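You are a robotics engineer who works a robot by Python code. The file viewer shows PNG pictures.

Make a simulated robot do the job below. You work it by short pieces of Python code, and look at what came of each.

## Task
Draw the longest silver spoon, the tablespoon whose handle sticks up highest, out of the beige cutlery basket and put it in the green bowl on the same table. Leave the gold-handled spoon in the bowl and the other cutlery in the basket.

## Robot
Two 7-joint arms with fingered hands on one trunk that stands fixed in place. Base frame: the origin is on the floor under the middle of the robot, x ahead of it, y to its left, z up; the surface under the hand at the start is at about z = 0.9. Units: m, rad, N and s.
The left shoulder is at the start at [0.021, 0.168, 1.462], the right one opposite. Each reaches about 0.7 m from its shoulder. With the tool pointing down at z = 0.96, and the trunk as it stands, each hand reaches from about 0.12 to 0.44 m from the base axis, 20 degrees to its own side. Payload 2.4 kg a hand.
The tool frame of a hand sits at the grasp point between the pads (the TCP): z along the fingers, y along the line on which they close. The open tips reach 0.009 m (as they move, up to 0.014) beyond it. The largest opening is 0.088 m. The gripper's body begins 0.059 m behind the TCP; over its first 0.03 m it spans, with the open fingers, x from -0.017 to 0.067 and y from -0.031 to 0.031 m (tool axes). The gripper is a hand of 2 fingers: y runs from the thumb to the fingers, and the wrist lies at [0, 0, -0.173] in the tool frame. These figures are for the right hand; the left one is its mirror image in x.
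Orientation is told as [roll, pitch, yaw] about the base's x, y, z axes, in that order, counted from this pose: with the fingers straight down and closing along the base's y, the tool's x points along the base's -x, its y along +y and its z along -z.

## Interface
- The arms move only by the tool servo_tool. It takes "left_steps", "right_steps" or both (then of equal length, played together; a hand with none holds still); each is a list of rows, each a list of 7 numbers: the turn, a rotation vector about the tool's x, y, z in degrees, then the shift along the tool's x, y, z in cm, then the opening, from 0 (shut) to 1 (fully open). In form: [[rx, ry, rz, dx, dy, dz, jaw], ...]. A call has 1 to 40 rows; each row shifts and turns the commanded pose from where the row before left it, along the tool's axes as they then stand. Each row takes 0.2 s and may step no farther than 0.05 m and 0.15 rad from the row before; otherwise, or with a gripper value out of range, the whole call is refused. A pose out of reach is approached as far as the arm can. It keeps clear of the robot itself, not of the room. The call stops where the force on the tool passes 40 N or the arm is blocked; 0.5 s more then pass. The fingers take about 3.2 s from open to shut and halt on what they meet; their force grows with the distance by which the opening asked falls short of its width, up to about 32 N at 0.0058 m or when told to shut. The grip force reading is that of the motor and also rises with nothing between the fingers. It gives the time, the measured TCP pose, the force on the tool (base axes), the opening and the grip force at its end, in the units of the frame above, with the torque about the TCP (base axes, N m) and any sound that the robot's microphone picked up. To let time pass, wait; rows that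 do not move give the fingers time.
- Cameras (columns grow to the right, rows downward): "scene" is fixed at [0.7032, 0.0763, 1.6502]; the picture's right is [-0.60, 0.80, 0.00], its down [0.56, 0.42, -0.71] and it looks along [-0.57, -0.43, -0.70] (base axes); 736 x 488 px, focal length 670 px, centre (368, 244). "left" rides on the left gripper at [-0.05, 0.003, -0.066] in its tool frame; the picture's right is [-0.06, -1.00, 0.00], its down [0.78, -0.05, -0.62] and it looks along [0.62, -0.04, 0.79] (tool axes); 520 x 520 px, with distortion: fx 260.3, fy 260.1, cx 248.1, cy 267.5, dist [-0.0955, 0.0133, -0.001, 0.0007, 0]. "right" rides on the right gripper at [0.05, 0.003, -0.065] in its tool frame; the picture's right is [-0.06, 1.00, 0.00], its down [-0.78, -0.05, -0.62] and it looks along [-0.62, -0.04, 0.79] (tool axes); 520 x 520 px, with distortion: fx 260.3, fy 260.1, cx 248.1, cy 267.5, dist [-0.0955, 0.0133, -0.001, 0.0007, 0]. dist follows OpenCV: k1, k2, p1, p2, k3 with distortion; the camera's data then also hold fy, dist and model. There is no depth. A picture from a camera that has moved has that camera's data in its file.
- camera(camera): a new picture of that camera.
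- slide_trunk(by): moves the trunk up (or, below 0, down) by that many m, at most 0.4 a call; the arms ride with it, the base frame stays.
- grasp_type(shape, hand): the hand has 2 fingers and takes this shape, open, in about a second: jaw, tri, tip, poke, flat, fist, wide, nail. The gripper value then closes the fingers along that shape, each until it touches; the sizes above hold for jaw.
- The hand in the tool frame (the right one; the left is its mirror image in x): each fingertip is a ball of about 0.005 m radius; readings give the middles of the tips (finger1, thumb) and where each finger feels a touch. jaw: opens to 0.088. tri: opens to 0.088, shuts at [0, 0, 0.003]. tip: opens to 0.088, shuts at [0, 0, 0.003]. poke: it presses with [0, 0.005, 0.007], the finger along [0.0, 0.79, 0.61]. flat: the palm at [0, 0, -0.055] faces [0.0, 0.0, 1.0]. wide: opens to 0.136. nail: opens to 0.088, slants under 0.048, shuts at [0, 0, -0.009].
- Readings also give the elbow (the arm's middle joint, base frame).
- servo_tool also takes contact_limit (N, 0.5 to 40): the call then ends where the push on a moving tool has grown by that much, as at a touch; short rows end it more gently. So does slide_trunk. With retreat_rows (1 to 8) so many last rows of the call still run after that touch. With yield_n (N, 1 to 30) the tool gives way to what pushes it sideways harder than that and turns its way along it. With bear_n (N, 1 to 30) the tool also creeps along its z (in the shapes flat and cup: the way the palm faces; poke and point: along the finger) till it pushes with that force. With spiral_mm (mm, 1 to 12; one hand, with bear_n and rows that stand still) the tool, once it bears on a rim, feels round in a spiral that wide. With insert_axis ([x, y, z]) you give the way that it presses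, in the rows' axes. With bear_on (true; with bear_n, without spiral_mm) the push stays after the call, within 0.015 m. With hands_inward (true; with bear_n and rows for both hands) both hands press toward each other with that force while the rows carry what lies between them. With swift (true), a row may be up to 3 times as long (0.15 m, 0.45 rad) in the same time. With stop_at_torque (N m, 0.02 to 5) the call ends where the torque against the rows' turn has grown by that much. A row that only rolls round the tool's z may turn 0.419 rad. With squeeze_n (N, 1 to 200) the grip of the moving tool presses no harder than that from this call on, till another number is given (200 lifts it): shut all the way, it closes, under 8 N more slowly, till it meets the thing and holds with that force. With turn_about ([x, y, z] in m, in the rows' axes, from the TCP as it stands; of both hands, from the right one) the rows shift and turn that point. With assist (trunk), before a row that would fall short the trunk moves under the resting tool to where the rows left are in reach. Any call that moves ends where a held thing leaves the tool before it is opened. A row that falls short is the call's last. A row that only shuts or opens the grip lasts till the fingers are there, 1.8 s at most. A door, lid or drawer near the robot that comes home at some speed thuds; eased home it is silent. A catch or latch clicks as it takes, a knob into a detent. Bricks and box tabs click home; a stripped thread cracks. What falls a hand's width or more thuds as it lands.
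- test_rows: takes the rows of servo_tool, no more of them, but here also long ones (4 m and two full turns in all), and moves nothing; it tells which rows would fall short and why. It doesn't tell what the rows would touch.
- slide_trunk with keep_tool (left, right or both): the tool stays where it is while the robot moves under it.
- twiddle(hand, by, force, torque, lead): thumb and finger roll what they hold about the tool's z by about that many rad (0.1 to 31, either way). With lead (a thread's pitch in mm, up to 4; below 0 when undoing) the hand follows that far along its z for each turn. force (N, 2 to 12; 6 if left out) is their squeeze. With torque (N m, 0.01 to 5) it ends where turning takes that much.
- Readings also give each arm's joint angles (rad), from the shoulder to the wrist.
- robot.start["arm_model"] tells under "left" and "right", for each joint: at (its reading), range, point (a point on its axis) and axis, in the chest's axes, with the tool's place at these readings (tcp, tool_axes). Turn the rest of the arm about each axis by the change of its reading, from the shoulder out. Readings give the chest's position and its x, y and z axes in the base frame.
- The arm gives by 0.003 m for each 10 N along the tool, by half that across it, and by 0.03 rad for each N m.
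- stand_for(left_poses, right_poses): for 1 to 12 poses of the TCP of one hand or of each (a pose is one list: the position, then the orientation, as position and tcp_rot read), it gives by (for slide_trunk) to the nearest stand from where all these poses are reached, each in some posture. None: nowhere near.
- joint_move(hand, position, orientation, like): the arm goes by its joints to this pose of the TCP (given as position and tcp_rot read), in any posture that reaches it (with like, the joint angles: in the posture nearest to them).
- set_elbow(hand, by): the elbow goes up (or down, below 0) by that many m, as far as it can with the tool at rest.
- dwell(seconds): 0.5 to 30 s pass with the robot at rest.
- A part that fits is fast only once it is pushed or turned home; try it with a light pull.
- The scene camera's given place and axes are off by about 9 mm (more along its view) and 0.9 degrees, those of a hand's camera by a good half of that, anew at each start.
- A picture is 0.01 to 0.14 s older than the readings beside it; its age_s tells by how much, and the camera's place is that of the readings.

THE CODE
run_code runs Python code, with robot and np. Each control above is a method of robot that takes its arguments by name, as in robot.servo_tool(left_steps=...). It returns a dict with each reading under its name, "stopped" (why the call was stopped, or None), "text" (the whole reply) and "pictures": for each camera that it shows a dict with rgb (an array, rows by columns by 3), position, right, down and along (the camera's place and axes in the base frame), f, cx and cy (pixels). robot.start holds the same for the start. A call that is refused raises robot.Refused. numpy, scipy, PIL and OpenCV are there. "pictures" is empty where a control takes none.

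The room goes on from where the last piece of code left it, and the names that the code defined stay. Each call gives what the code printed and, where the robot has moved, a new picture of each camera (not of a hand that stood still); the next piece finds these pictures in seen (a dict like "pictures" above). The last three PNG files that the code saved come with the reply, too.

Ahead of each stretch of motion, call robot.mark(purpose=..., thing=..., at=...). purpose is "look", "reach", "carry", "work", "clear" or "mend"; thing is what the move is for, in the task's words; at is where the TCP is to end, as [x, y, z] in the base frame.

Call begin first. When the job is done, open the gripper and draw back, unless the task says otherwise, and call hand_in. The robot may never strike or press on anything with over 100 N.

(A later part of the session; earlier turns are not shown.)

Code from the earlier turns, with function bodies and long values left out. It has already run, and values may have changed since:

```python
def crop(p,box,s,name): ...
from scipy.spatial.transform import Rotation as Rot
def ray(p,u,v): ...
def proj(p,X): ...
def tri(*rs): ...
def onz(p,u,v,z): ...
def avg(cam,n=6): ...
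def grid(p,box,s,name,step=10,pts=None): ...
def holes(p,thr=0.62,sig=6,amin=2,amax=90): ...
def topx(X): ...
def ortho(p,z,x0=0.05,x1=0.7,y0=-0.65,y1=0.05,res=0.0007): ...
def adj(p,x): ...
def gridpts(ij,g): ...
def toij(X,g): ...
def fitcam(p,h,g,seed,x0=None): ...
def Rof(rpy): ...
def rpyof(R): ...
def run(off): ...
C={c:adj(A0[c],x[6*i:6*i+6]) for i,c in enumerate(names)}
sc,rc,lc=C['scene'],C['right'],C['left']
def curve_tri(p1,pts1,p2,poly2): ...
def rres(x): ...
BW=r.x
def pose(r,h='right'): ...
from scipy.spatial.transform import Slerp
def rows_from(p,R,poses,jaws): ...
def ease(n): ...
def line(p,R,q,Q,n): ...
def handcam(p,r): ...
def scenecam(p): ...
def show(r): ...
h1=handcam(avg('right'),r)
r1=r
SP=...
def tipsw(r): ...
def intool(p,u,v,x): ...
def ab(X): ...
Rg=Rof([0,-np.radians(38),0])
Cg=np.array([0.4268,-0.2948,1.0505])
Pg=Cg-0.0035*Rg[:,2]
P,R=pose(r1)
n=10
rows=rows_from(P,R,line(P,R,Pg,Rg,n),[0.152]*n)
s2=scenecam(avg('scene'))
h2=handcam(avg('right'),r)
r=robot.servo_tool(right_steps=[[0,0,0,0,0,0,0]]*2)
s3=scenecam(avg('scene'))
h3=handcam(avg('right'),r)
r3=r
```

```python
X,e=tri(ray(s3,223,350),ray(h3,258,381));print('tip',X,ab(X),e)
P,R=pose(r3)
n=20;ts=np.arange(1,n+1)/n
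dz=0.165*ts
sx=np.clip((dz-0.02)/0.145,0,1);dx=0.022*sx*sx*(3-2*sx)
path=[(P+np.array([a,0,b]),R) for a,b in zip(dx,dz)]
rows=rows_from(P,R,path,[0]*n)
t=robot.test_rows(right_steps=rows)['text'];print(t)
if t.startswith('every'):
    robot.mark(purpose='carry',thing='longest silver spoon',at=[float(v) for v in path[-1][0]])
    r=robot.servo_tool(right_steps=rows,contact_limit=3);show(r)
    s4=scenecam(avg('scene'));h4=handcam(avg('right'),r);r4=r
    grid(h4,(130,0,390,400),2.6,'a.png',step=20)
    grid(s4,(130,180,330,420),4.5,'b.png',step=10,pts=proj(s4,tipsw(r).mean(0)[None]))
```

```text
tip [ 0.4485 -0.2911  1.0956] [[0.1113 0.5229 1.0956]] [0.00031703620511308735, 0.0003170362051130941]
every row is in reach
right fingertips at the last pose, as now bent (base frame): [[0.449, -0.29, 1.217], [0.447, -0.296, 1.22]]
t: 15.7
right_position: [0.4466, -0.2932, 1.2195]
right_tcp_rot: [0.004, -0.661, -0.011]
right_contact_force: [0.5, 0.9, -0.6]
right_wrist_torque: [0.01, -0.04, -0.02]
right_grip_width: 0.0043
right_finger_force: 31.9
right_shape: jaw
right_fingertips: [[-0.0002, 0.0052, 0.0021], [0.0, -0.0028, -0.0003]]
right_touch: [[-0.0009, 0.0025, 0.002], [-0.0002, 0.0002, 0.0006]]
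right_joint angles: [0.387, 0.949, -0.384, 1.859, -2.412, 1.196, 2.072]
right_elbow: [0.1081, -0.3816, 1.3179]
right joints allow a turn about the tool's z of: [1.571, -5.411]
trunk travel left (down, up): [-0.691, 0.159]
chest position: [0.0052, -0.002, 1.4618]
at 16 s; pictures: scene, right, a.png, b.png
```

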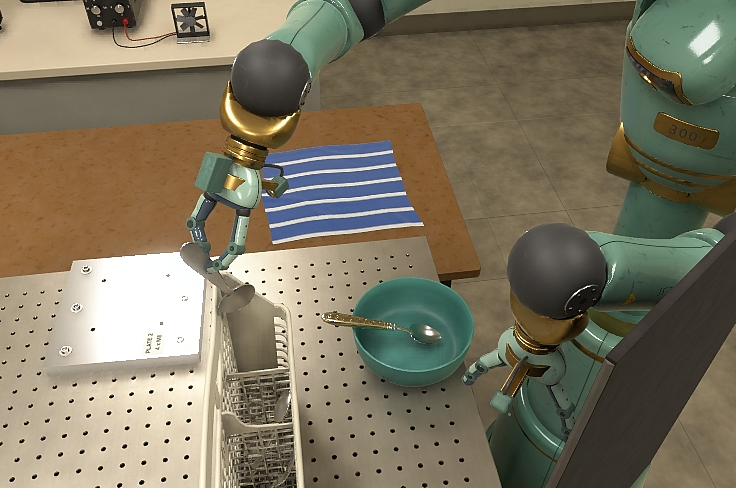

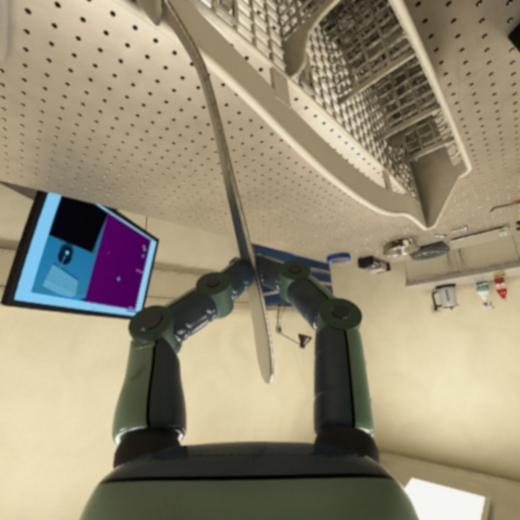

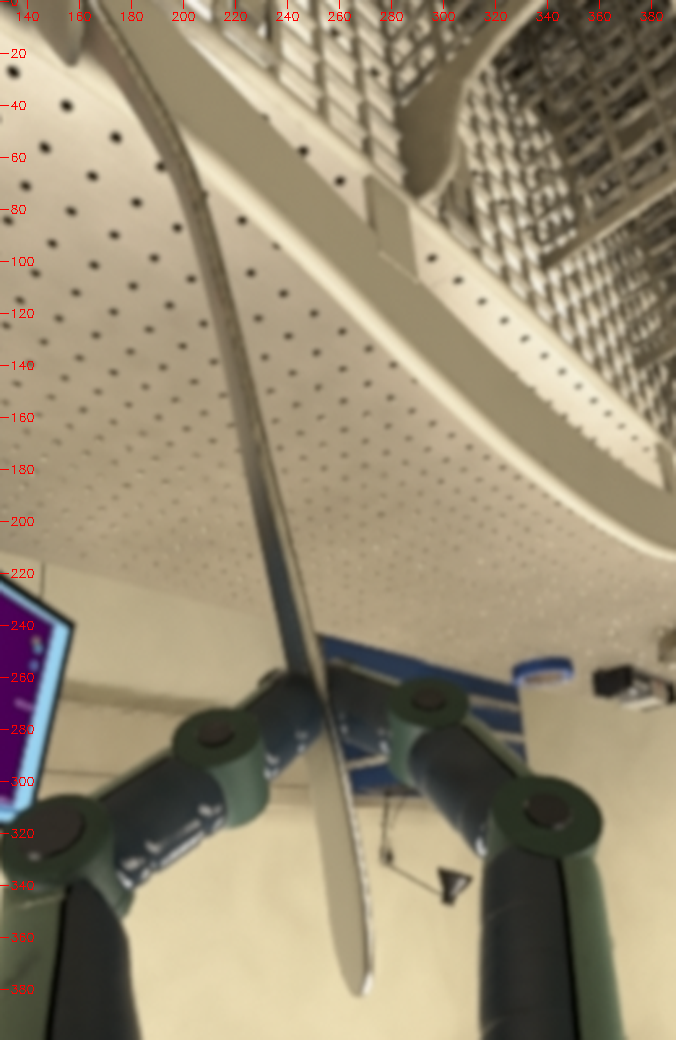

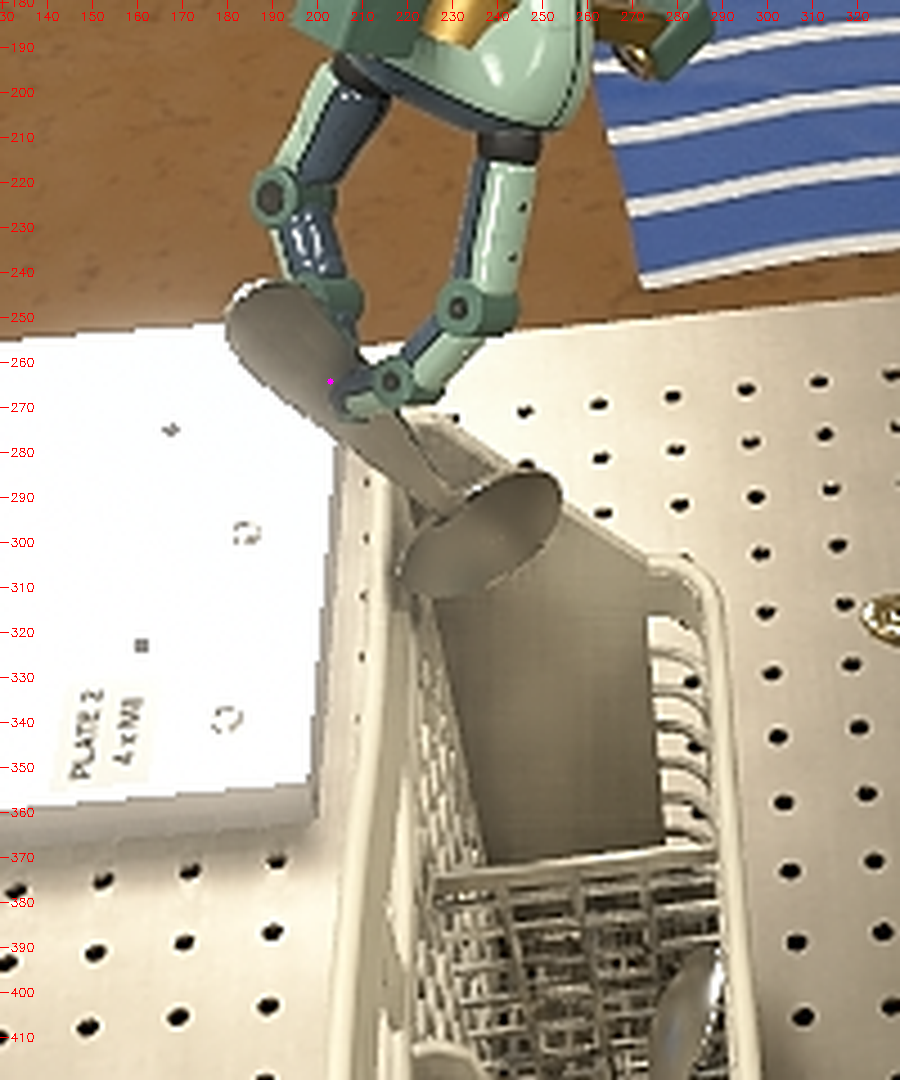

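```python
P,R=pose(r4)
grid(s4,(170,230,270,330),10,'a.png',step=5)
grid(h4,(110,0,250,120),7,'b.png',step=10)
X,e=tri(ray(s4,182,245),ray(h4,268,382));print('tip',X,ab(X),e,R.T@(X-P))
hp=[(268,382),(262,330),(254,290),(244,250),(232,200),(220,140),(209,95),(198,60),(185,35),(170,12),(160,0)]
for o in curve_tri(s4,[(190,253),(197,261),(213,277),(220,284),(225,289),(229,293)],h4,hp): print(o[0],ab(o[0]),o[1],o[2],R.T@(o[0]-P))
X,e=tri(ray(s4,252,287),ray(h4,157,24));print('head near edge?',X,ab(X),e)
l4=dict(C['left']);l4['rgb']=avg('left')['rgb']
print(proj(l4,[X]))
grid(l4,(320,150,520,400),4,'c.png',step=10)
```

```text
tip [ 0.4666 -0.2857  1.2614] [[0.128  0.5319 1.2614]] [0.00017680666683874842, 0.00017680666683857443] [-0.0415  0.0079 -0.0209]
[ 0.4606 -0.2865  1.2468] [[0.1231 0.5283 1.2468]] 0.0001 [263.7895 345.5088] [-0.0277  0.0069 -0.013 ]
[ 0.4547 -0.2882  1.2314] [[0.1178 0.5253 1.2314]] 0.0 [256.9674 304.8371] [-0.0137  0.0051 -0.0044]
[ 0.4377 -0.2951  1.1921] [[0.1008 0.5182 1.1921]] 0.0 [230.0752 190.3759] [ 0.0238 -0.0021  0.0161]
[ 0.4301 -0.2976  1.1745] [[0.0937 0.5146 1.1745]] 0.0 [219.0351 136.0526] [ 0.0406 -0.0047  0.0254]
[ 0.4236 -0.3005  1.1597] [[0.0871 0.512  1.1597]] 0.0 [207.4561  90.0877] [ 0.0548 -0.0077  0.0331]
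[ 0.4157 -0.3064  1.1429] [[0.0773 0.5106 1.1429]] 0.0 [186.6942  38.2581] [ 0.0713 -0.0137  0.0415]
head near edge? [ 0.4003 -0.3023  1.1488] [[0.0693 0.4968 1.1488]] [0.011198077750580819, 0.011198077750580713]
[[30199.1462  -238.327 ]]
at 16 s; pictures: a.png, b.png, c.png
```

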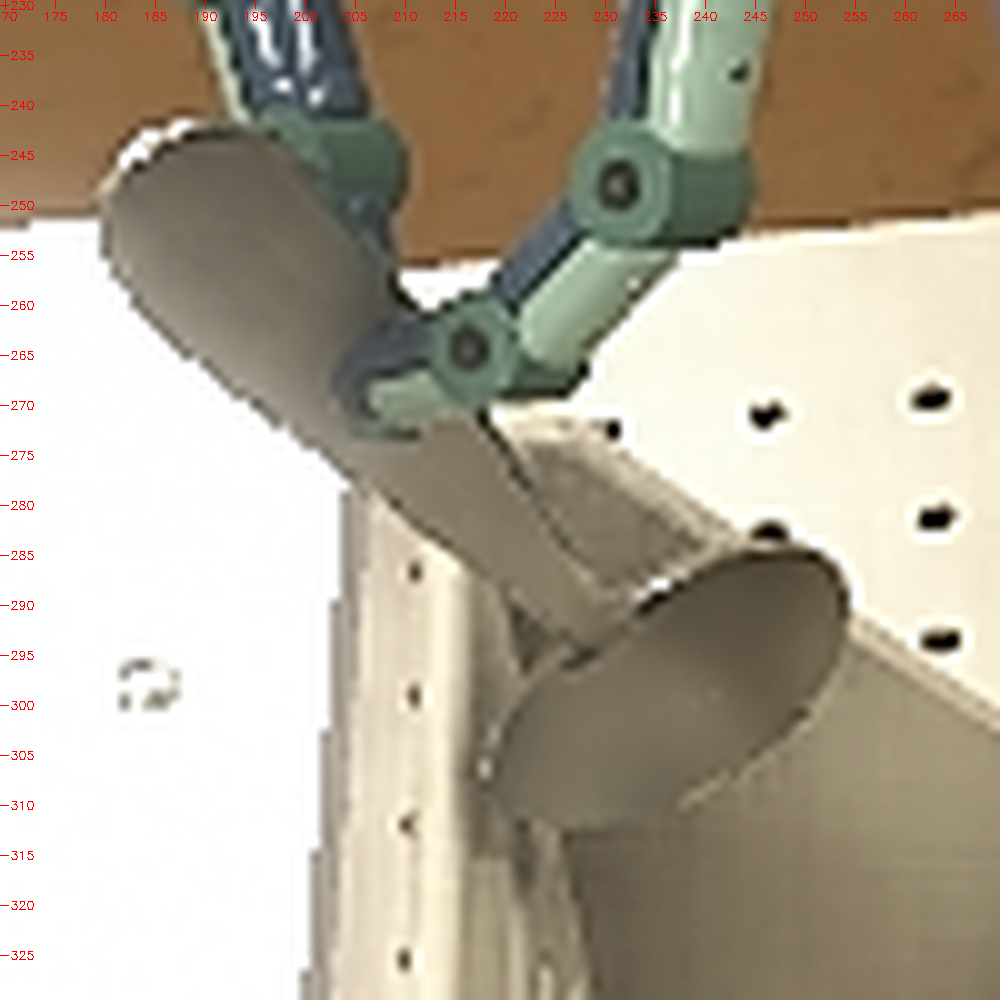

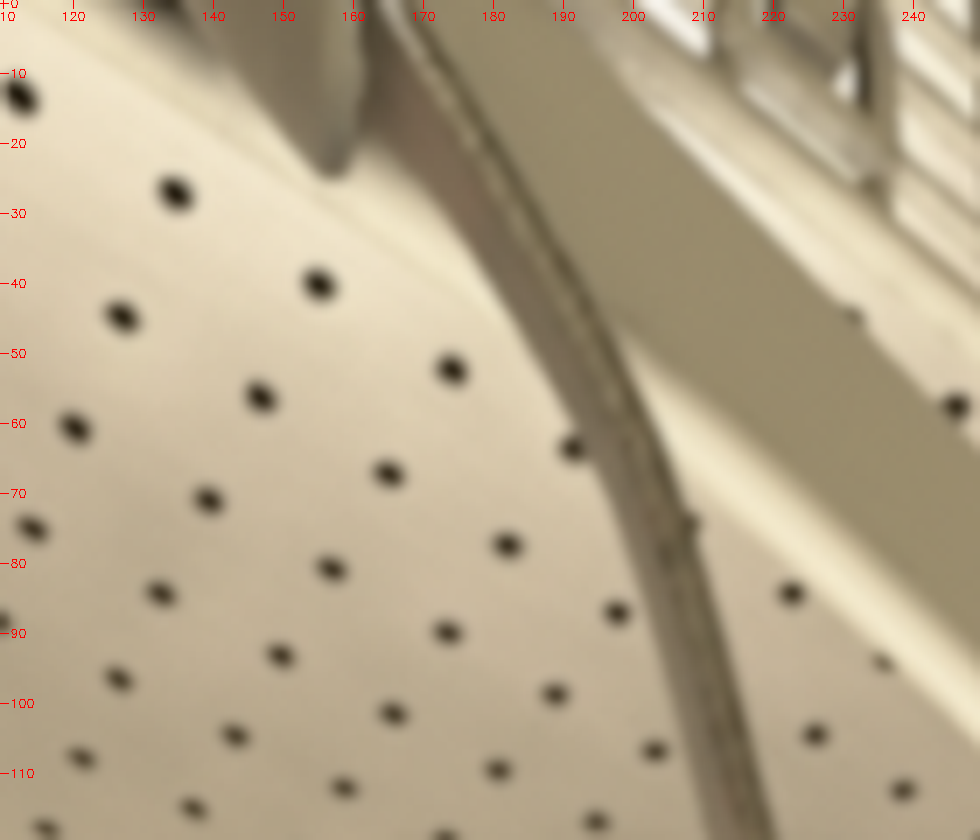

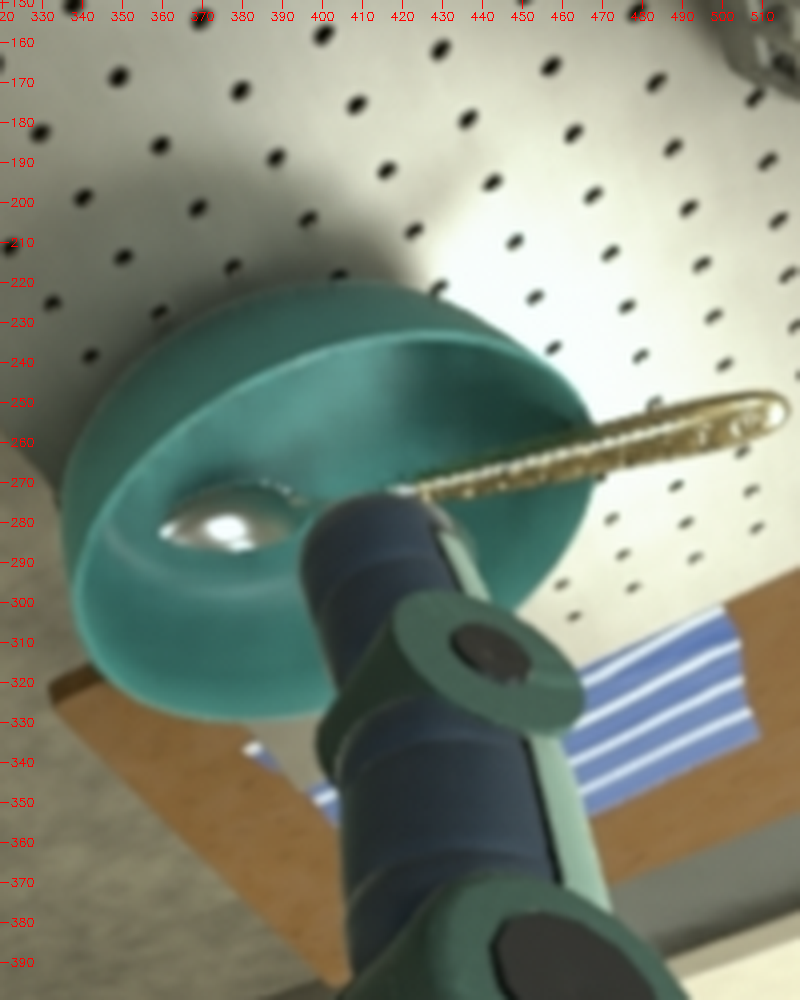

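```python
def unit(v): v=np.array(v,float);return v/np.linalg.norm(v)
def at_dist(p,u,v,X,L):
    o,d=ray(p,u,v);b=d@(X-o);return o+d*(b+np.sqrt(b*b-(X-o)@(X-o)+L*L))
P,R=pose(r4)
tipW=np.array([0.4666,-0.2857,1.2614])
for L in [0.195,0.205]:
    hd=at_dist(s4,241,308,tipW,L);print('head tip',hd,ab(hd),R.T@(hd-P))
hc=at_dist(s4,236,298,tipW,0.172);print('head centre',hc,ab(hc),R.T@(hc-P))
tipT=R.T@(tipW-P);hdT=R.T@(hd-P);hcT=R.T@(hc-P)
def place_pose(head,az,el,roll,tipT,hdT):
    u=unit(tipT-hdT);n=unit(np.array([0,1,0])-u[1]*u);Ft=np.c_[u,n,np.cross(u,n)]
    az,el,roll=np.radians([az,el,roll])
    U=np.array([np.cos(el)*np.cos(az),np.cos(el)*np.sin(az),np.sin(el)]);L=np.array([-np.sin(az),np.cos(az),0]);V=np.cross(U,L)
    N=np.cos(roll)*L+np.sin(roll)*V;Q=np.c_[U,N,np.cross(U,N)]@Ft.T
    return np.array(head)-Q@hdT,Q
Pf,Rf=place_pose([0.163,-0.182,0.925],-8,18,55,tipT,hdT)
print(Pf,np.degrees(rpyof(Rf)),Rf)
for nm,t in dict(knuckle=[0,-0.037,-0.031],cam=[0.06,0,-0.068],body=[0,-0.031,-0.075],wrist=[0,0,-0.173],tip=tipT,hc=hcT).items(): print(nm,Pf+Rf@t,ab(Pf+Rf@t))
Ph,Rh=place_pose([0.172,-0.185,0.995],-8,33,45,tipT,hdT);print(Ph,np.degrees(rpyof(Rh)))
def bez(ctrl,t):
    c=[np.array(k,float) for k in ctrl]
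    while len(c)>1: c=[a+(b-a)*t for a,b in zip(c[:-1],c[1:])]
    return c[0]
n=20;sl=Slerp([0,1],Rot.from_matrix([R,Rh]))
path=[(bez([P,P+[-0.04,0.04,0.025],Ph+[0.02,-0.005,0.09],Ph],t),sl(t**1.5).as_matrix()) for t in ease(n)]
for q,Q in path: print(q,'head',ab(q+Q@hdT)[0],'wrist',ab(q+Q@[0,0,-0.173])[0])
rows=rows_from(P,R,path,[0]*n)
print(robot.test_rows(right_steps=rows_from(P,R,path+line(Ph,Rh,Pf,Rf,10),[0]*(n+10)))['text'])
```

```text
head tip [ 0.3918 -0.3238  1.0854] [[0.0481 0.506  1.0854]] [ 0.1253 -0.0315  0.0723]
head tip [ 0.3875 -0.3295  1.0774] [[0.041  0.507  1.0774]] [ 0.1336 -0.0372  0.076 ]
head centre [ 0.3972 -0.3217  1.1082] [[0.0534 0.5083 1.1082]] [ 0.1071 -0.0293  0.0576]
[ 0.3109 -0.2028  0.9769] [56.8643  8.6214  8.8186] [[-0.977   0.0402 -0.2093]
 [-0.1516  0.5594  0.8149]
 [ 0.1499  0.8279 -0.5404]]
knuckle [ 0.3159 -0.2488  0.963 ] [[0.0475 0.3993 0.963 ]]
cam [ 0.2665 -0.2673  1.0226] [[-0.0006  0.3775  1.0226]]
body [ 0.3254 -0.2813  0.9917] [[0.0312 0.429  0.9917]]
wrist [ 0.3471 -0.3438  1.0703] [[0.0024 0.4886 1.0703]]
tip [ 0.3561 -0.2091  0.9883] [[0.1039 0.3997 0.9883]]
hc [ 0.193  -0.1885  0.9375] [[0.0032 0.2698 0.9375]]
[ 0.3017 -0.2027  1.0837] [44.3974 -3.6713  3.9238]
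[ 0.4457 -0.2923  1.22  ] head [0.041  0.5057 1.078 ] wrist [0.0337 0.4465 1.3566]
[ 0.4431 -0.2898  1.2214] head [0.041  0.5016 1.0793] wrist [0.0335 0.4436 1.3582]
[ 0.4388 -0.2859  1.223 ] head [0.0408 0.4947 1.0811] wrist [0.0328 0.4393 1.3605]
[ 0.4328 -0.2806  1.2243] head [0.0404 0.4847 1.0826] wrist [0.0316 0.4341 1.3629]
[ 0.425  -0.2742  1.2245] head [0.0395 0.4716 1.0832] wrist [0.0295 0.4285 1.3647]
[ 0.4155 -0.267   1.2231] head [0.0381 0.4557 1.0824] wrist [0.0266 0.4228 1.3652]
[ 0.4045 -0.2591  1.2195] head [0.036  0.4372 1.0799] wrist [0.0228 0.4173 1.3639]
[ 0.3925 -0.2509  1.2136] head [0.0333 0.4166 1.0756] wrist [0.0183 0.4126 1.3601]
[ 0.3796 -0.2427  1.2053] head [0.0298 0.3947 1.0695] wrist [0.0133 0.4091 1.3536]
[ 0.3666 -0.2348  1.1947] head [0.0258 0.3723 1.0619] wrist [0.008  0.407  1.3442]
[ 0.354  -0.2275  1.1822] head [0.0214 0.3502 1.0532] wrist [0.0027 0.4067 1.3319]
[ 0.3421 -0.221   1.1683] head [0.0166 0.3293 1.0439] wrist [-0.0021  0.4082  1.317 ]
[ 0.3316 -0.2155  1.1535] head [0.0117 0.3103 1.0344] wrist [-0.0063  0.4115  1.3002]
[ 0.3226 -0.2111  1.1386] head [0.007  0.2938 1.0252] wrist [-0.0097  0.4161  1.2821]
[ 0.3154 -0.2078  1.1242] head [0.0026 0.2801 1.0168] wrist [-0.0122  0.4217  1.2637]
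[ 0.3099 -0.2055  1.1111] head [-0.0014  0.2695  1.0094] wrist [-0.0139  0.4277  1.2461]
[ 0.306  -0.2041  1.0999] head [-0.0046  0.2617  1.0034] wrist [-0.0149  0.4335  1.2305]
[ 0.3035 -0.2032  1.0912] head [-0.0071  0.2564  0.9988] wrist [-0.0153  0.4383  1.2181]
[ 0.3021 -0.2028  1.0857] head [-0.0087  0.2534  0.996 ] wrist [-0.0155  0.4415  1.21  ]
[ 0.3017 -0.2027  1.0837] head [-0.0092  0.2524  0.995 ] wrist [-0.0155  0.4427  1.2071]
right hand would fall short: row 28, 29 (row 28: the arm is stretched; short by 0.003 m and 0.017 rad; the last pose is in reach with the trunk moved by -0.1 m; with assist the robot looks for a place from which the rows are in reach)
right fingertips at the last pose, as now bent (base frame): [[0.312, -0.201, 0.979], [0.312, -0.207, 0.975]]
at 16 s; pictures: scene
```

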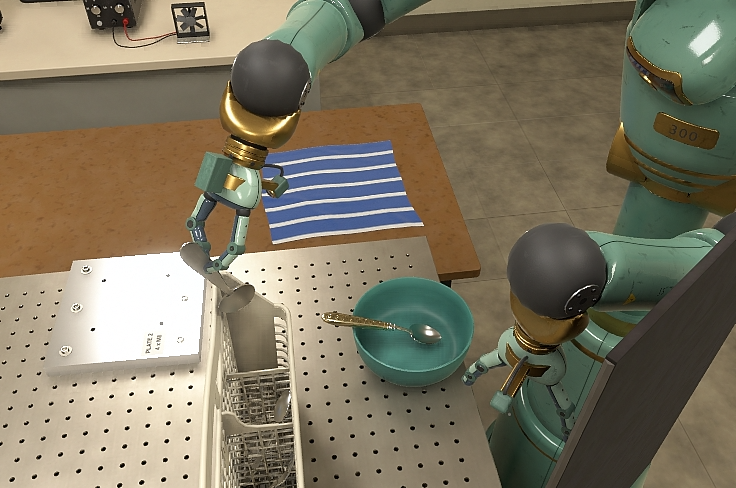

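```python
def fromab(a,b,z): return np.array([(a+b)/2**.5,(a-b)/2**.5,z])
def seg(a,b,n=30): return np.linspace(a,b,n)
edge=np.r_[seg(fromab(0.02,0.453,1.045),fromab(0.35,0.453,1.045),80),seg(fromab(0.02,0.453,1.045),fromab(0.008,0.468,1.045),5),seg(fromab(0.008,0.468,1.045),fromab(0.008,0.53,1.106)),seg(fromab(0.008,0.53,1.106),fromab(0.1,0.53,1.11)),seg(fromab(0.1,0.53,1.11),fromab(0.2,0.53,1.14))]
BASK=np.concatenate([edge-[0,0,d] for d in np.arange(0,0.14,0.008)])
GOLD=seg([0.2207,-0.2421,0.943],[0.2843,-0.3034,0.985])
an=np.linspace(0,2*np.pi,200);RIM=np.c_[BW[0]+0.079*np.cos(an),BW[1]+0.079*np.sin(an),np.full(200,BW[2])]
def handsph(op=0.0):
    L=[]
    for s in (1,-1): L+=[(0,s*(0.005+op/2),0.003,0.005),(0,s*(0.014+op*.4),-0.011,0.009),(0,s*(0.026+op*.25),-0.031,0.01),(0,s*0.024,-0.047,0.008),(0,s*0.015,-0.075,0.021)]
    L+=[(-0.03,0,-0.075,0.022),(0.056,0,-0.072,0.015),(0.035,0,-0.078,0.012),(0,0,-0.1,0.022),(0,0,-0.135,0.038),(0,0,-0.173,0.038)]
    return np.array(L)
from scipy.spatial.distance import cdist
def clear(Pq,Q,op=0.02):
    s=handsph(op);c=Pq+s[:,:3]@Q.T
    return [round(float((cdist(c,O).min(1)-s[:,3]).min()-k),3) for O,k in [(BASK,0),(GOLD,0.007),(RIM,0.002)]]
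for head in [(0.160,-0.187),(0.166,-0.178)]:
  for az in [0,-10,-15,-20,-25]:
    for roll in [30,40,50]:
        Pq,Q=place_pose([*head,0.925],az,17,roll,tipT,hdT)
        print(head,az,roll,Pq,clear(Pq,Q),round(np.linalg.norm(Pq+Q@[0,0,-0.173]-[0.021,-0.168,1.462]),3))
```

```text
(0.16, -0.187) 0 30 [ 0.3103 -0.1857  0.974 ] [0.01, 0.06, 0.019] 0.493
(0.16, -0.187) 0 40 [ 0.3103 -0.1862  0.9741] [-0.009, 0.053, 0.019] 0.513
(0.16, -0.187) 0 50 [ 0.3102 -0.1868  0.9742] [-0.028, 0.042, 0.02] 0.536
(0.16, -0.187) -10 30 [ 0.3083 -0.2118  0.974 ] [0.003, 0.034, 0.014] 0.489
(0.16, -0.187) -10 40 [ 0.3081 -0.2123  0.9741] [-0.012, 0.027, 0.014] 0.508
(0.16, -0.187) -10 50 [ 0.308  -0.2128  0.9742] [-0.027, 0.02, 0.015] 0.53
(0.16, -0.187) -15 30 [ 0.3055 -0.2246  0.974 ] [-0.004, 0.02, 0.012] 0.486
(0.16, -0.187) -15 40 [ 0.3054 -0.2251  0.9741] [-0.009, 0.016, 0.013] 0.505
(0.16, -0.187) -15 50 [ 0.3052 -0.2256  0.9742] [-0.017, 0.008, 0.013] 0.527
(0.16, -0.187) -20 30 [ 0.3017 -0.2372  0.974 ] [-0.009, 0.006, 0.01] 0.483
(0.16, -0.187) -20 40 [ 0.3015 -0.2377  0.9741] [-0.013, 0.006, 0.011] 0.502
(0.16, -0.187) -20 50 [ 0.3013 -0.2382  0.9742] [-0.018, 0.0, 0.011] 0.523
(0.16, -0.187) -25 30 [ 0.2968 -0.2493  0.974 ] [-0.011, -0.008, 0.01] 0.48
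(0.16, -0.187) -25 40 [ 0.2965 -0.2498  0.9741] [-0.01, -0.007, 0.01] 0.498
(0.16, -0.187) -25 50 [ 0.2963 -0.2503  0.9742] [-0.009, -0.01, 0.01] 0.519
(0.166, -0.178) 0 30 [ 0.3163 -0.1767  0.974 ] [0.011, 0.07, 0.025] 0.495
(0.166, -0.178) 0 40 [ 0.3163 -0.1772  0.9741] [-0.008, 0.063, 0.026] 0.515
(0.166, -0.178) 0 50 [ 0.3162 -0.1778  0.9742] [-0.027, 0.048, 0.027] 0.537
(0.166, -0.178) -10 30 [ 0.3143 -0.2028  0.974 ] [0.005, 0.044, 0.019] 0.49
(0.166, -0.178) -10 40 [ 0.3141 -0.2033  0.9741] [-0.012, 0.036, 0.019] 0.509
(0.166, -0.178) -10 50 [ 0.314  -0.2038  0.9742] [-0.027, 0.029, 0.02] 0.531
(0.166, -0.178) -15 30 [ 0.3115 -0.2156  0.974 ] [-0.001, 0.031, 0.016] 0.487
(0.166, -0.178) -15 40 [ 0.3114 -0.2161  0.9741] [-0.01, 0.023, 0.016] 0.506
(0.166, -0.178) -15 50 [ 0.3112 -0.2166  0.9742] [-0.023, 0.016, 0.017] 0.527
(0.166, -0.178) -20 30 [ 0.3077 -0.2282  0.974 ] [-0.007, 0.017, 0.014] 0.484
(0.166, -0.178) -20 40 [ 0.3075 -0.2287  0.9741] [-0.011, 0.013, 0.014] 0.502
(0.166, -0.178) -20 50 [ 0.3073 -0.2292  0.9742] [-0.015, 0.004, 0.014] 0.523
(0.166, -0.178) -25 30 [ 0.3028 -0.2403  0.974 ] [-0.01, 0.003, 0.012] 0.48
(0.166, -0.178) -25 40 [ 0.3025 -0.2408  0.9741] [-0.015, 0.003, 0.012] 0.497
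(0.166, -0.178) -25 50 [ 0.3023 -0.2413  0.9742] [-0.016, -0.002, 0.012] 0.518
at 16 s; pictures: none, as the robot has not moved
```

```python
for az in [-135,-110,-90,-75,-15,0,15,30,45,60,90,120]:
    d=np.array([np.cos(np.radians(az)),np.sin(np.radians(az))])
    off={-15:0.022,0:0.03,-75:-0.02,-90:-0.02}.get(az,0)
    head=BW[:2]-np.sqrt(0.055**2-off**2)*d+off*np.array([-d[1],d[0]])
    for roll in [10,20,30,45,60]:
        Pq,Q=place_pose([*head,0.925],az,17,roll,tipT,hdT)
        print(az,roll,Pq,clear(Pq,Q),Pq+Q@[0,0,-0.173],round(np.linalg.norm(Pq+Q@[0,0,-0.173]-[0.021,-0.168,1.462]),3))
```

```text
-135 10 [ 0.1387 -0.2861  0.9734] [0.171, 0.085, 0.008] [ 0.0822 -0.2798  1.1368] 0.349
-135 20 [ 0.1385 -0.2858  0.9737] [0.179, 0.085, 0.008] [ 0.0625 -0.264   1.1276] 0.35
-135 30 [ 0.1382 -0.2854  0.974 ] [0.181, 0.085, 0.008] [ 0.0434 -0.2506  1.1144] 0.358
-135 45 [ 0.1377 -0.2848  0.9742] [0.183, 0.085, 0.009] [ 0.017  -0.2356  1.088 ] 0.38
-135 60 [ 0.1371 -0.2842  0.9742] [0.185, 0.084, 0.009] [-0.005  -0.2278  1.0553] 0.412
-110 10 [ 0.1741 -0.3075  0.9734] [0.135, 0.065, 0.008] [ 0.1202 -0.3256  1.1368] 0.375
-110 20 [ 0.1737 -0.3073  0.9737] [0.139, 0.065, 0.008] [ 0.0957 -0.3197  1.1276] 0.375
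-110 30 [ 0.1733 -0.3071  0.974 ] [0.142, 0.066, 0.008] [ 0.0727 -0.3156  1.1144] 0.381
-110 45 [ 0.1726 -0.3067  0.9742] [0.145, 0.067, 0.009] [ 0.0425 -0.3132  1.088 ] 0.402
-110 60 [ 0.1718 -0.3064  0.9742] [0.148, 0.069, 0.009] [ 0.0192 -0.3154  1.0553] 0.433
-90 10 [ 0.1869 -0.3163  0.9734] [0.117, 0.056, 0.016] [ 0.1425 -0.3517  1.1368] 0.393
-90 20 [ 0.1865 -0.3162  0.9737] [0.123, 0.057, 0.016] [ 0.1174 -0.3545  1.1276] 0.395
-90 30 [ 0.186  -0.3161  0.974 ] [0.127, 0.058, 0.016] [ 0.0943 -0.3586  1.1144] 0.403
-90 45 [ 0.1852 -0.316   0.9742] [0.132, 0.06, 0.016] [ 0.0651 -0.3666  1.088 ] 0.426
-90 60 [ 0.1844 -0.316   0.9742] [0.136, 0.063, 0.016] [ 0.0441 -0.3767  1.0553] 0.458
-75 10 [ 0.2132 -0.3175  0.9734] [0.089, 0.033, 0.016] [ 0.1795 -0.3632  1.1368] 0.411
-75 20 [ 0.2127 -0.3175  0.9737] [0.095, 0.036, 0.016] [ 0.156  -0.3724  1.1276] 0.415
-75 30 [ 0.2123 -0.3176  0.974 ] [0.1, 0.037, 0.016] [ 0.1347 -0.3823  1.1144] 0.424
-75 45 [ 0.2115 -0.3177  0.9742] [0.106, 0.04, 0.016] [ 0.1086 -0.3977  1.088 ] 0.448
-75 60 [ 0.2107 -0.3179  0.9742] [0.11, 0.043, 0.016] [ 0.0908 -0.4128  1.0553] 0.48
-15 10 [ 0.3076 -0.2195  0.9734] [0.009, 0.031, 0.012] [ 0.3304 -0.2716  1.1368] 0.461
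-15 20 [ 0.3074 -0.2199  0.9737] [0.004, 0.027, 0.013] [ 0.3266 -0.2966  1.1276] 0.471
-15 30 [ 0.3072 -0.2204  0.974 ] [-0.002, 0.024, 0.013] [ 0.3245 -0.3199  1.1144] 0.486
-15 45 [ 0.3069 -0.2211  0.9742] [-0.014, 0.014, 0.013] [ 0.3247 -0.3502  1.088 ] 0.515
-15 60 [ 0.3067 -0.2219  0.9742] [-0.019, 0.006, 0.015] [ 0.329  -0.3731  1.0553] 0.55
0 10 [ 0.3091 -0.1848  0.9734] [0.035, 0.064, 0.018] [ 0.3445 -0.2292  1.1368] 0.463
0 20 [ 0.309  -0.1852  0.9737] [0.028, 0.06, 0.018] [ 0.3473 -0.2543  1.1276] 0.475
0 30 [ 0.3089 -0.1857  0.974 ] [0.01, 0.059, 0.017] [ 0.3513 -0.2773  1.1144] 0.492
0 45 [ 0.3088 -0.1865  0.9742] [-0.018, 0.049, 0.018] [ 0.3594 -0.3066  1.088 ] 0.523
0 60 [ 0.3088 -0.1873  0.9742] [-0.029, 0.026, 0.019] [ 0.3694 -0.3276  1.0553] 0.559
15 10 [ 0.2963 -0.1902  0.9734] [0.045, 0.059, 0.008] [ 0.3421 -0.2239  1.1368] 0.46
15 20 [ 0.2964 -0.1906  0.9737] [0.03, 0.057, 0.008] [ 0.3513 -0.2474  1.1276] 0.477
15 30 [ 0.2964 -0.1911  0.974 ] [0.011, 0.056, 0.008] [ 0.3611 -0.2686  1.1144] 0.497
15 45 [ 0.2965 -0.1919  0.9742] [-0.019, 0.043, 0.009] [ 0.3765 -0.2947  1.088 ] 0.531
15 60 [ 0.2967 -0.1927  0.9742] [-0.026, 0.021, 0.009] [ 0.3916 -0.3125  1.0553] 0.569
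30 10 [ 0.2863 -0.1674  0.9734] [0.069, 0.079, 0.008] [ 0.3392 -0.1881  1.1368] 0.455
30 20 [ 0.2864 -0.1678  0.9737] [0.049, 0.078, 0.008] [ 0.3541 -0.2084  1.1276] 0.474
30 30 [ 0.2866 -0.1682  0.974 ] [0.028, 0.075, 0.008] [ 0.3691 -0.2264  1.1144] 0.495
30 45 [ 0.2869 -0.1689  0.9742] [-0.003, 0.057, 0.009] [ 0.3908 -0.2476  1.088 ] 0.532
30 60 [ 0.2873 -0.1697  0.9742] [-0.026, 0.042, 0.009] [ 0.41   -0.2609  1.0553] 0.57
45 10 [ 0.2706 -0.1479  0.9734] [0.097, 0.091, 0.008] [ 0.3271 -0.1543  1.1368] 0.447
45 20 [ 0.2709 -0.1483  0.9737] [0.076, 0.09, 0.008] [ 0.3468 -0.17    1.1276] 0.467
45 30 [ 0.2711 -0.1487  0.974 ] [0.055, 0.087, 0.008] [ 0.366  -0.1835  1.1144] 0.49
45 45 [ 0.2717 -0.1493  0.9742] [0.018, 0.074, 0.009] [ 0.3923 -0.1984  1.088 ] 0.528
45 60 [ 0.2722 -0.1499  0.9742] [-0.02, 0.064, 0.009] [ 0.4143 -0.2062  1.0553] 0.567
60 10 [ 0.2505 -0.1332  0.9734] [0.127, 0.098, 0.008] [ 0.3067 -0.1247  1.1368] 0.435
60 20 [ 0.2508 -0.1335  0.9737] [0.107, 0.098, 0.008] [ 0.3298 -0.1348  1.1276] 0.456
60 30 [ 0.2512 -0.1338  0.974 ] [0.086, 0.098, 0.008] [ 0.3518 -0.1429  1.1144] 0.48
60 45 [ 0.2518 -0.1343  0.9742] [0.05, 0.09, 0.009] [ 0.3811 -0.1505  1.088 ] 0.519
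60 60 [ 0.2526 -0.1347  0.9742] [0.022, 0.084, 0.009] [ 0.4044 -0.1523  1.0553] 0.559
90 10 [ 0.2025 -0.1215  0.9734] [0.172, 0.108, 0.008] [ 0.2469 -0.0861  1.1368] 0.404
90 20 [ 0.2029 -0.1216  0.9737] [0.162, 0.108, 0.008] [ 0.2719 -0.0833  1.1276] 0.427
90 30 [ 0.2034 -0.1217  0.974 ] [0.152, 0.109, 0.008] [ 0.295  -0.0793  1.1144] 0.451
90 45 [ 0.2041 -0.1218  0.9742] [0.141, 0.109, 0.009] [ 0.3242 -0.0712  1.088 ] 0.491
90 60 [ 0.205  -0.1218  0.9742] [0.128, 0.109, 0.009] [ 0.3453 -0.0612  1.0553] 0.531
120 10 [ 0.155  -0.1354  0.9734] [0.192, 0.113, 0.008] [ 0.1757 -0.0825  1.1368] 0.37
120 20 [ 0.1554 -0.1353  0.9737] [0.188, 0.113, 0.008] [ 0.1961 -0.0676  1.1276] 0.391
120 30 [ 0.1559 -0.1351  0.974 ] [0.186, 0.113, 0.008] [ 0.214  -0.0525  1.1144] 0.414
120 45 [ 0.1566 -0.1348  0.9742] [0.185, 0.114, 0.009] [ 0.2353 -0.0309  1.088 ] 0.452
120 60 [ 0.1573 -0.1344  0.9742] [0.186, 0.114, 0.009] [ 0.2485 -0.0117  1.0553] 0.492
at 16 s; pictures: none, as the robot has not moved
```

```python
P,R=pose(r4)
Pf,Rf=place_pose([0.157,-0.185,0.924],-2,17,22,tipT,hdT);print(Pf,clear(Pf,Rf))
Ph,Rh=place_pose([0.166,-0.185,0.975],-2,29,18,tipT,hdT);print(Ph,clear(Ph,Rh),np.degrees(rpyof(Rh)))
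n=20;sl=Slerp([0,1],Rot.from_matrix([R,Rh]))
path=[(bez([P,P+[-0.04,0.05,0.03],Ph+[0.025,-0.005,0.11],Ph],t),sl(t**1.3).as_matrix()) for t in ease(n)]
spT=seg(hdT,tipT,20)
for q,Q in path: print(q,'head',ab(q+Q@hdT)[0],clear(q,Q,0),round(cdist(q+spT@Q.T,BASK).min(),3))
rows=rows_from(P,R,path,[0]*n)
t=robot.test_rows(right_steps=rows_from(P,R,path+line(Ph,Rh,Pf,Rf,10),[0]*(n+10)))['text'];print(t)
if t.startswith('every'):
    robot.mark(purpose='carry',thing='longest silver spoon',at=[float(v) for v in Pf])
    r=robot.servo_tool(right_steps=rows);show(r)
    s5=scenecam(avg('scene'));h5=handcam(avg('right'),r);r5=r
    l5=dict(C['left']);l5['rgb']=avg('left')['rgb']
    P,R=pose(r5);K=P+np.array([tipT,hdT,hcT])@R.T
    grid(l5,(320,100,520,350),4,'a.png',pts=proj(l5,K))
    grid(s5,(280,240,500,420),5,'b.png',pts=proj(s5,K))
```

```text
[ 0.3074 -0.1886  0.9728] [0.023, 0.055, 0.015]
[ 0.303  -0.1879  1.0539] [0.073, 0.099, 0.079] [21.7455  2.3228 -3.9119]
[ 0.4457 -0.2921  1.2201] head [0.0411 0.5054 1.0781] [0.095, 0.246, 0.278] 0.021
[ 0.4432 -0.289   1.2218] head [0.0413 0.5006 1.0799] [0.097, 0.248, 0.279] 0.025
[ 0.4389 -0.2841  1.2237] head [0.0412 0.4924 1.0823] [0.1, 0.25, 0.281] 0.033
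[ 0.433  -0.2776  1.2252] head [0.0408 0.4809 1.0846] [0.103, 0.252, 0.282] 0.038
[ 0.4254 -0.2699  1.2254] head [0.0398 0.4663 1.086 ] [0.106, 0.254, 0.282] 0.043
[ 0.4162 -0.2612  1.2237] head [0.0381 0.449  1.0859] [0.109, 0.254, 0.281] 0.041
[ 0.4057 -0.2519  1.2194] head [0.0355 0.4294 1.0838] [0.112, 0.253, 0.278] 0.045
[ 0.394  -0.2423  1.2122] head [0.0322 0.4081 1.0795] [0.115, 0.244, 0.265] 0.057
[ 0.3817 -0.2328  1.2021] head [0.0281 0.3859 1.0729] [0.119, 0.232, 0.25] 0.073
[ 0.3692 -0.2237  1.1892] head [0.0234 0.3636 1.0643] [0.124, 0.219, 0.233] 0.089
[ 0.3569 -0.2154  1.174 ] head [0.0183 0.3419 1.054 ] [0.128, 0.204, 0.214] 0.102
[ 0.3453 -0.208   1.157 ] head [0.013  0.3217 1.0425] [0.118, 0.188, 0.194] 0.109
[ 0.3348 -0.2019  1.139 ] head [0.0078 0.3035 1.0304] [0.109, 0.172, 0.174] 0.112
[ 0.3258 -0.197   1.1208] head [0.0028 0.2879 1.0183] [0.101, 0.157, 0.154] 0.109
[ 0.3183 -0.1934  1.1033] head [-0.0018  0.2749  1.0068] [0.094, 0.143, 0.135] 0.103
[ 0.3124 -0.1909  1.0873] head [-0.0058  0.2647  0.9963] [0.088, 0.131, 0.118] 0.094
[ 0.3081 -0.1893  1.0736] head [-0.009   0.2572  0.9875] [0.082, 0.119, 0.104] 0.087
[ 0.3052 -0.1884  1.063 ] head [-0.0114  0.2521  0.9808] [0.079, 0.11, 0.093] 0.082
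[ 0.3036 -0.188   1.0562] head [-0.0129  0.2492  0.9765] [0.077, 0.105, 0.086] 0.08
[ 0.303  -0.1879  1.0539] head [-0.0134  0.2482  0.975 ] [0.077, 0.103, 0.083] 0.079
every row is in reach
right fingertips at the last pose, as now bent (base frame): [[0.308, -0.186, 0.972], [0.308, -0.193, 0.971]]
t: 20.0
right_position: [0.3028, -0.1906, 1.0528]
right_tcp_rot: [0.377, 0.037, -0.065]
right_contact_force: [0.3, 0.0, -0.4]
right_wrist_torque: [-0.03, -0.05, 0.01]
right_grip_width: 0.0044
right_finger_force: 32.6
right_shape: jaw
right_fingertips: [[-0.0002, 0.0052, 0.0021], [0.0, -0.0028, -0.0003]]
right_touch: [[-0.0003, 0.0025, 0.0008], [-0.0005, -0.0004, 0.0011]]
right_joint angles: [0.148, 0.768, -0.513, 1.707, -2.049, 1.307, 2.039]
right_elbow: [0.0742, -0.3487, 1.2678]
right joints allow a turn about the tool's z of: [1.571, -5.061]
trunk travel left (down, up): [-0.691, 0.159]
chest position: [0.005, -0.0017, 1.4618]
at 20 s; pictures: scene, right, a.png, b.png
```

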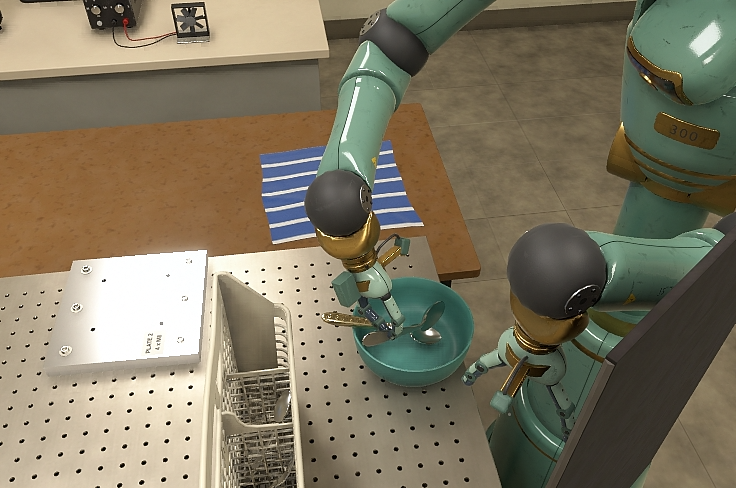

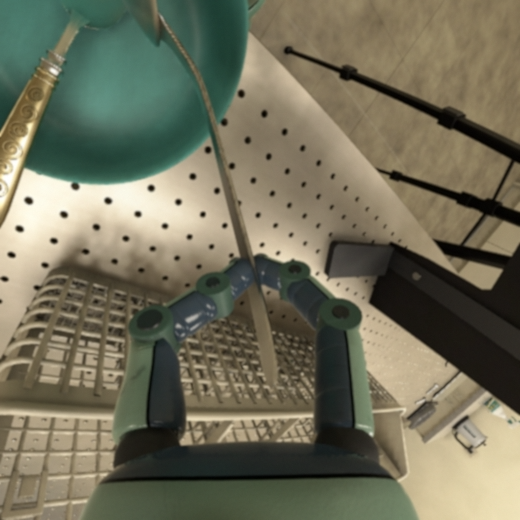

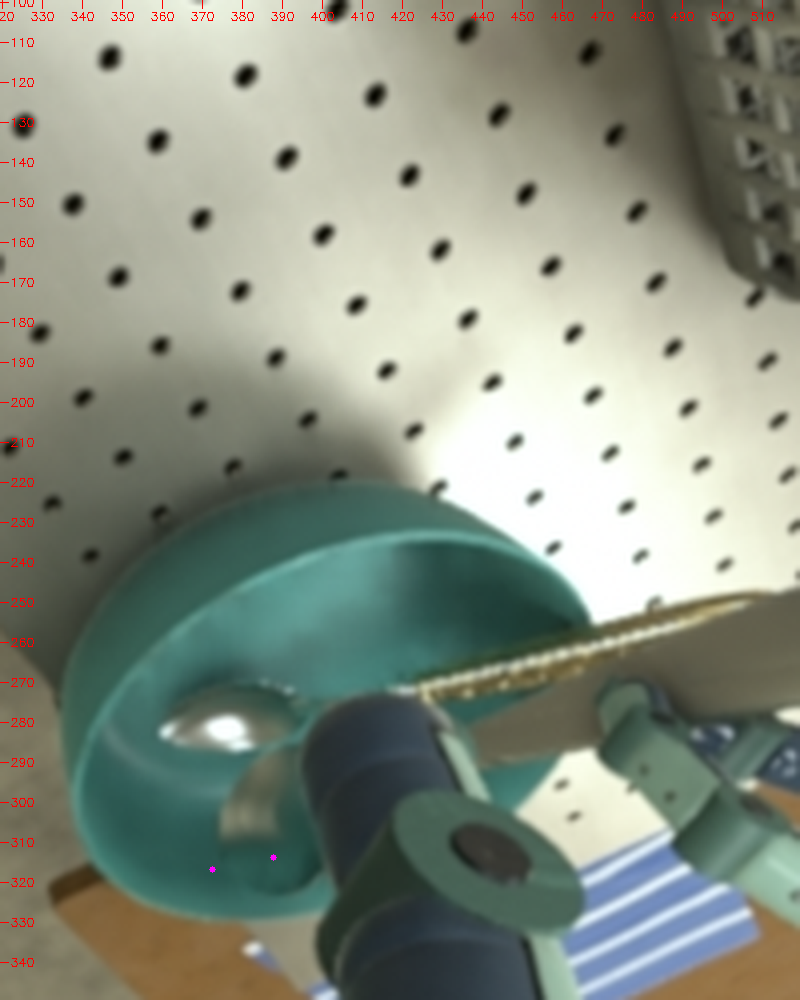

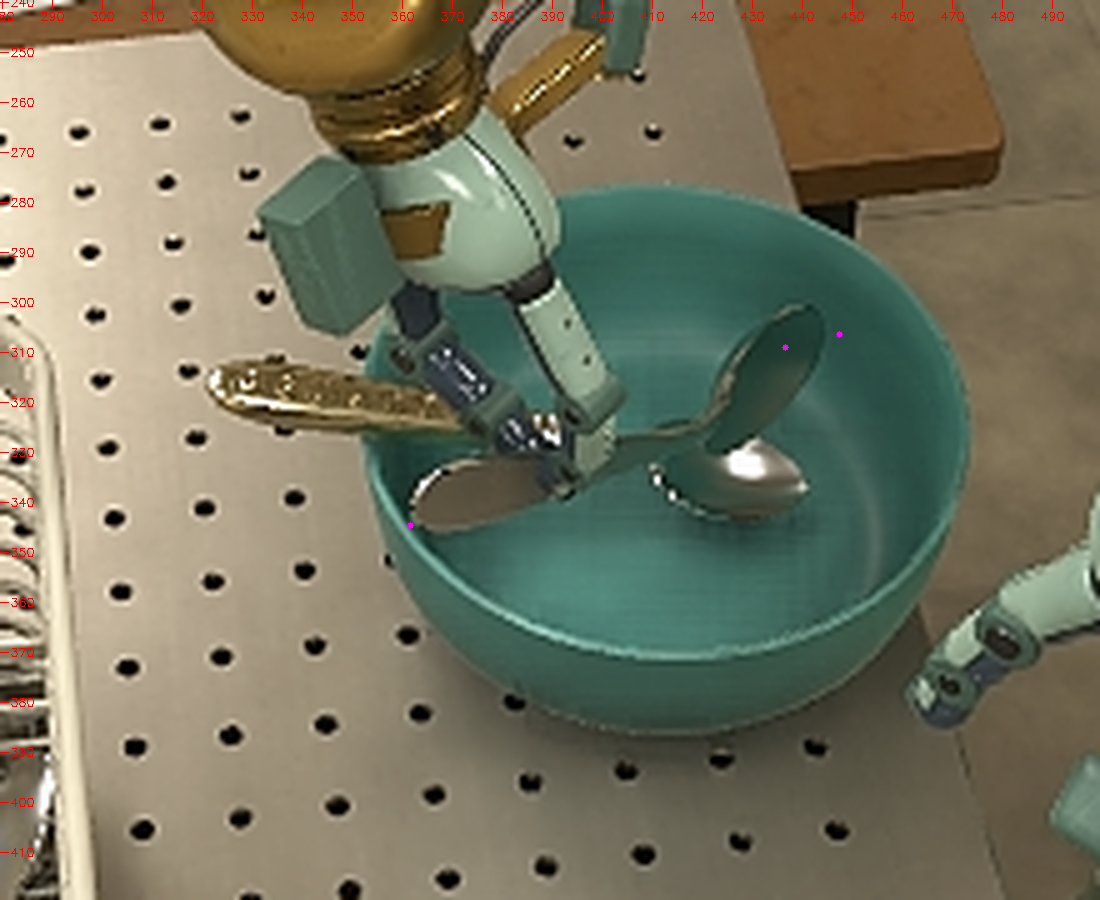

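```python
P,R=pose(r5)
def enh(p,box):
    q=dict(p);a=p['rgb'].astype(float);c=a[box[1]:box[3],box[0]:box[2]];lo,hi=np.percentile(c,2,axis=(0,1)),np.percentile(c,90,axis=(0,1))
    q['rgb']=np.clip((a-lo)/(hi-lo)*255,0,255).astype(np.uint8);return q
grid(enh(l5,(350,285,395,330)),(340,260,420,340),11,'a.png',step=5)
grid(s5,(400,290,460,345),16,'b.png',step=5)
grid(h5,(30,0,250,150),5,'c.png')
X,e=tri(ray(s5,361.8,342.5),ray(h5,273,388));print('tip',X,e,R.T@(X-P))
hp=[(273,388),(265,335),(256,290),(245,250),(233,200),(218,140),(207,98),(195,68),(180,46),(163,28),(150,12)]
for o in curve_tri(s5,[(370,339.5),(380,337),(403,330.5),(410,328),(416,326),(421,324),(424,320)],h5,hp): print(o[0],o[1],o[2],R.T@(o[0]-P))
for z in [0.955,0.96,0.965,0.97,0.975,0.98]:
    X2=onz(s5,442.5,301.5,z);print(z,X2,proj(l5,X2),np.linalg.norm(X2-X),R.T@(X2-P))
```

```text
tip [ 0.3447 -0.1933  1.077 ] [0.00010653471128556774, 0.00010653471128566221] [-0.0411  0.0095 -0.0239]
[ 0.3328 -0.1914  1.0715] 0.0 [268.589  358.7769] [-0.0293  0.0083 -0.018 ]
[ 0.3179 -0.1888  1.0626] 0.0 [260.9173 314.5865] [-0.0146  0.0064 -0.0086]
[ 0.2783 -0.1847  1.0375] 0.0001 [230.218  188.8722] [ 0.0243 -0.002   0.0166]
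[ 0.2647 -0.1836  1.0294] 0.0001 [219.3158 145.2632] [ 0.0376 -0.0049  0.0247]
[ 0.2529 -0.1827  1.0222] 0.0001 [209.5915 107.8947] [ 0.0491 -0.0076  0.0319]
[ 0.2413 -0.1828  1.0145] 0.0 [196.8947  72.7368] [ 0.0604 -0.0115  0.0391]
[ 0.223  -0.1895  0.9996] 0.0 [160.1003  24.4311] [ 0.0776 -0.0245  0.0507]
0.955 [ 0.1483 -0.2056  0.955 ] [[374.6709 315.7759]] 0.23149847995822787 [ 0.1495 -0.0613  0.0869]
0.96 [ 0.1523 -0.2035  0.96  ] [[375.6846 316.5679]] 0.22542920753184548 [ 0.1458 -0.0573  0.083 ]
0.965 [ 0.1562 -0.2015  0.965 ] [[376.7354 317.3893]] 0.21939568876372453 [ 0.1422 -0.0532  0.0791]
0.97 [ 0.1601 -0.1995  0.97  ] [[377.8254 318.2414]] 0.21340095628180725 [ 0.1386 -0.0492  0.0751]
0.975 [ 0.1641 -0.1974  0.975 ] [[378.9568 319.1263]] 0.20744837258961082 [ 0.135  -0.0452  0.0712]
0.98 [ 0.168  -0.1954  0.98  ] [[380.132  320.0457]] 0.2015416723468715 [ 0.1314 -0.0412  0.0673]
at 20 s; pictures: a.png, b.png, c.png
```

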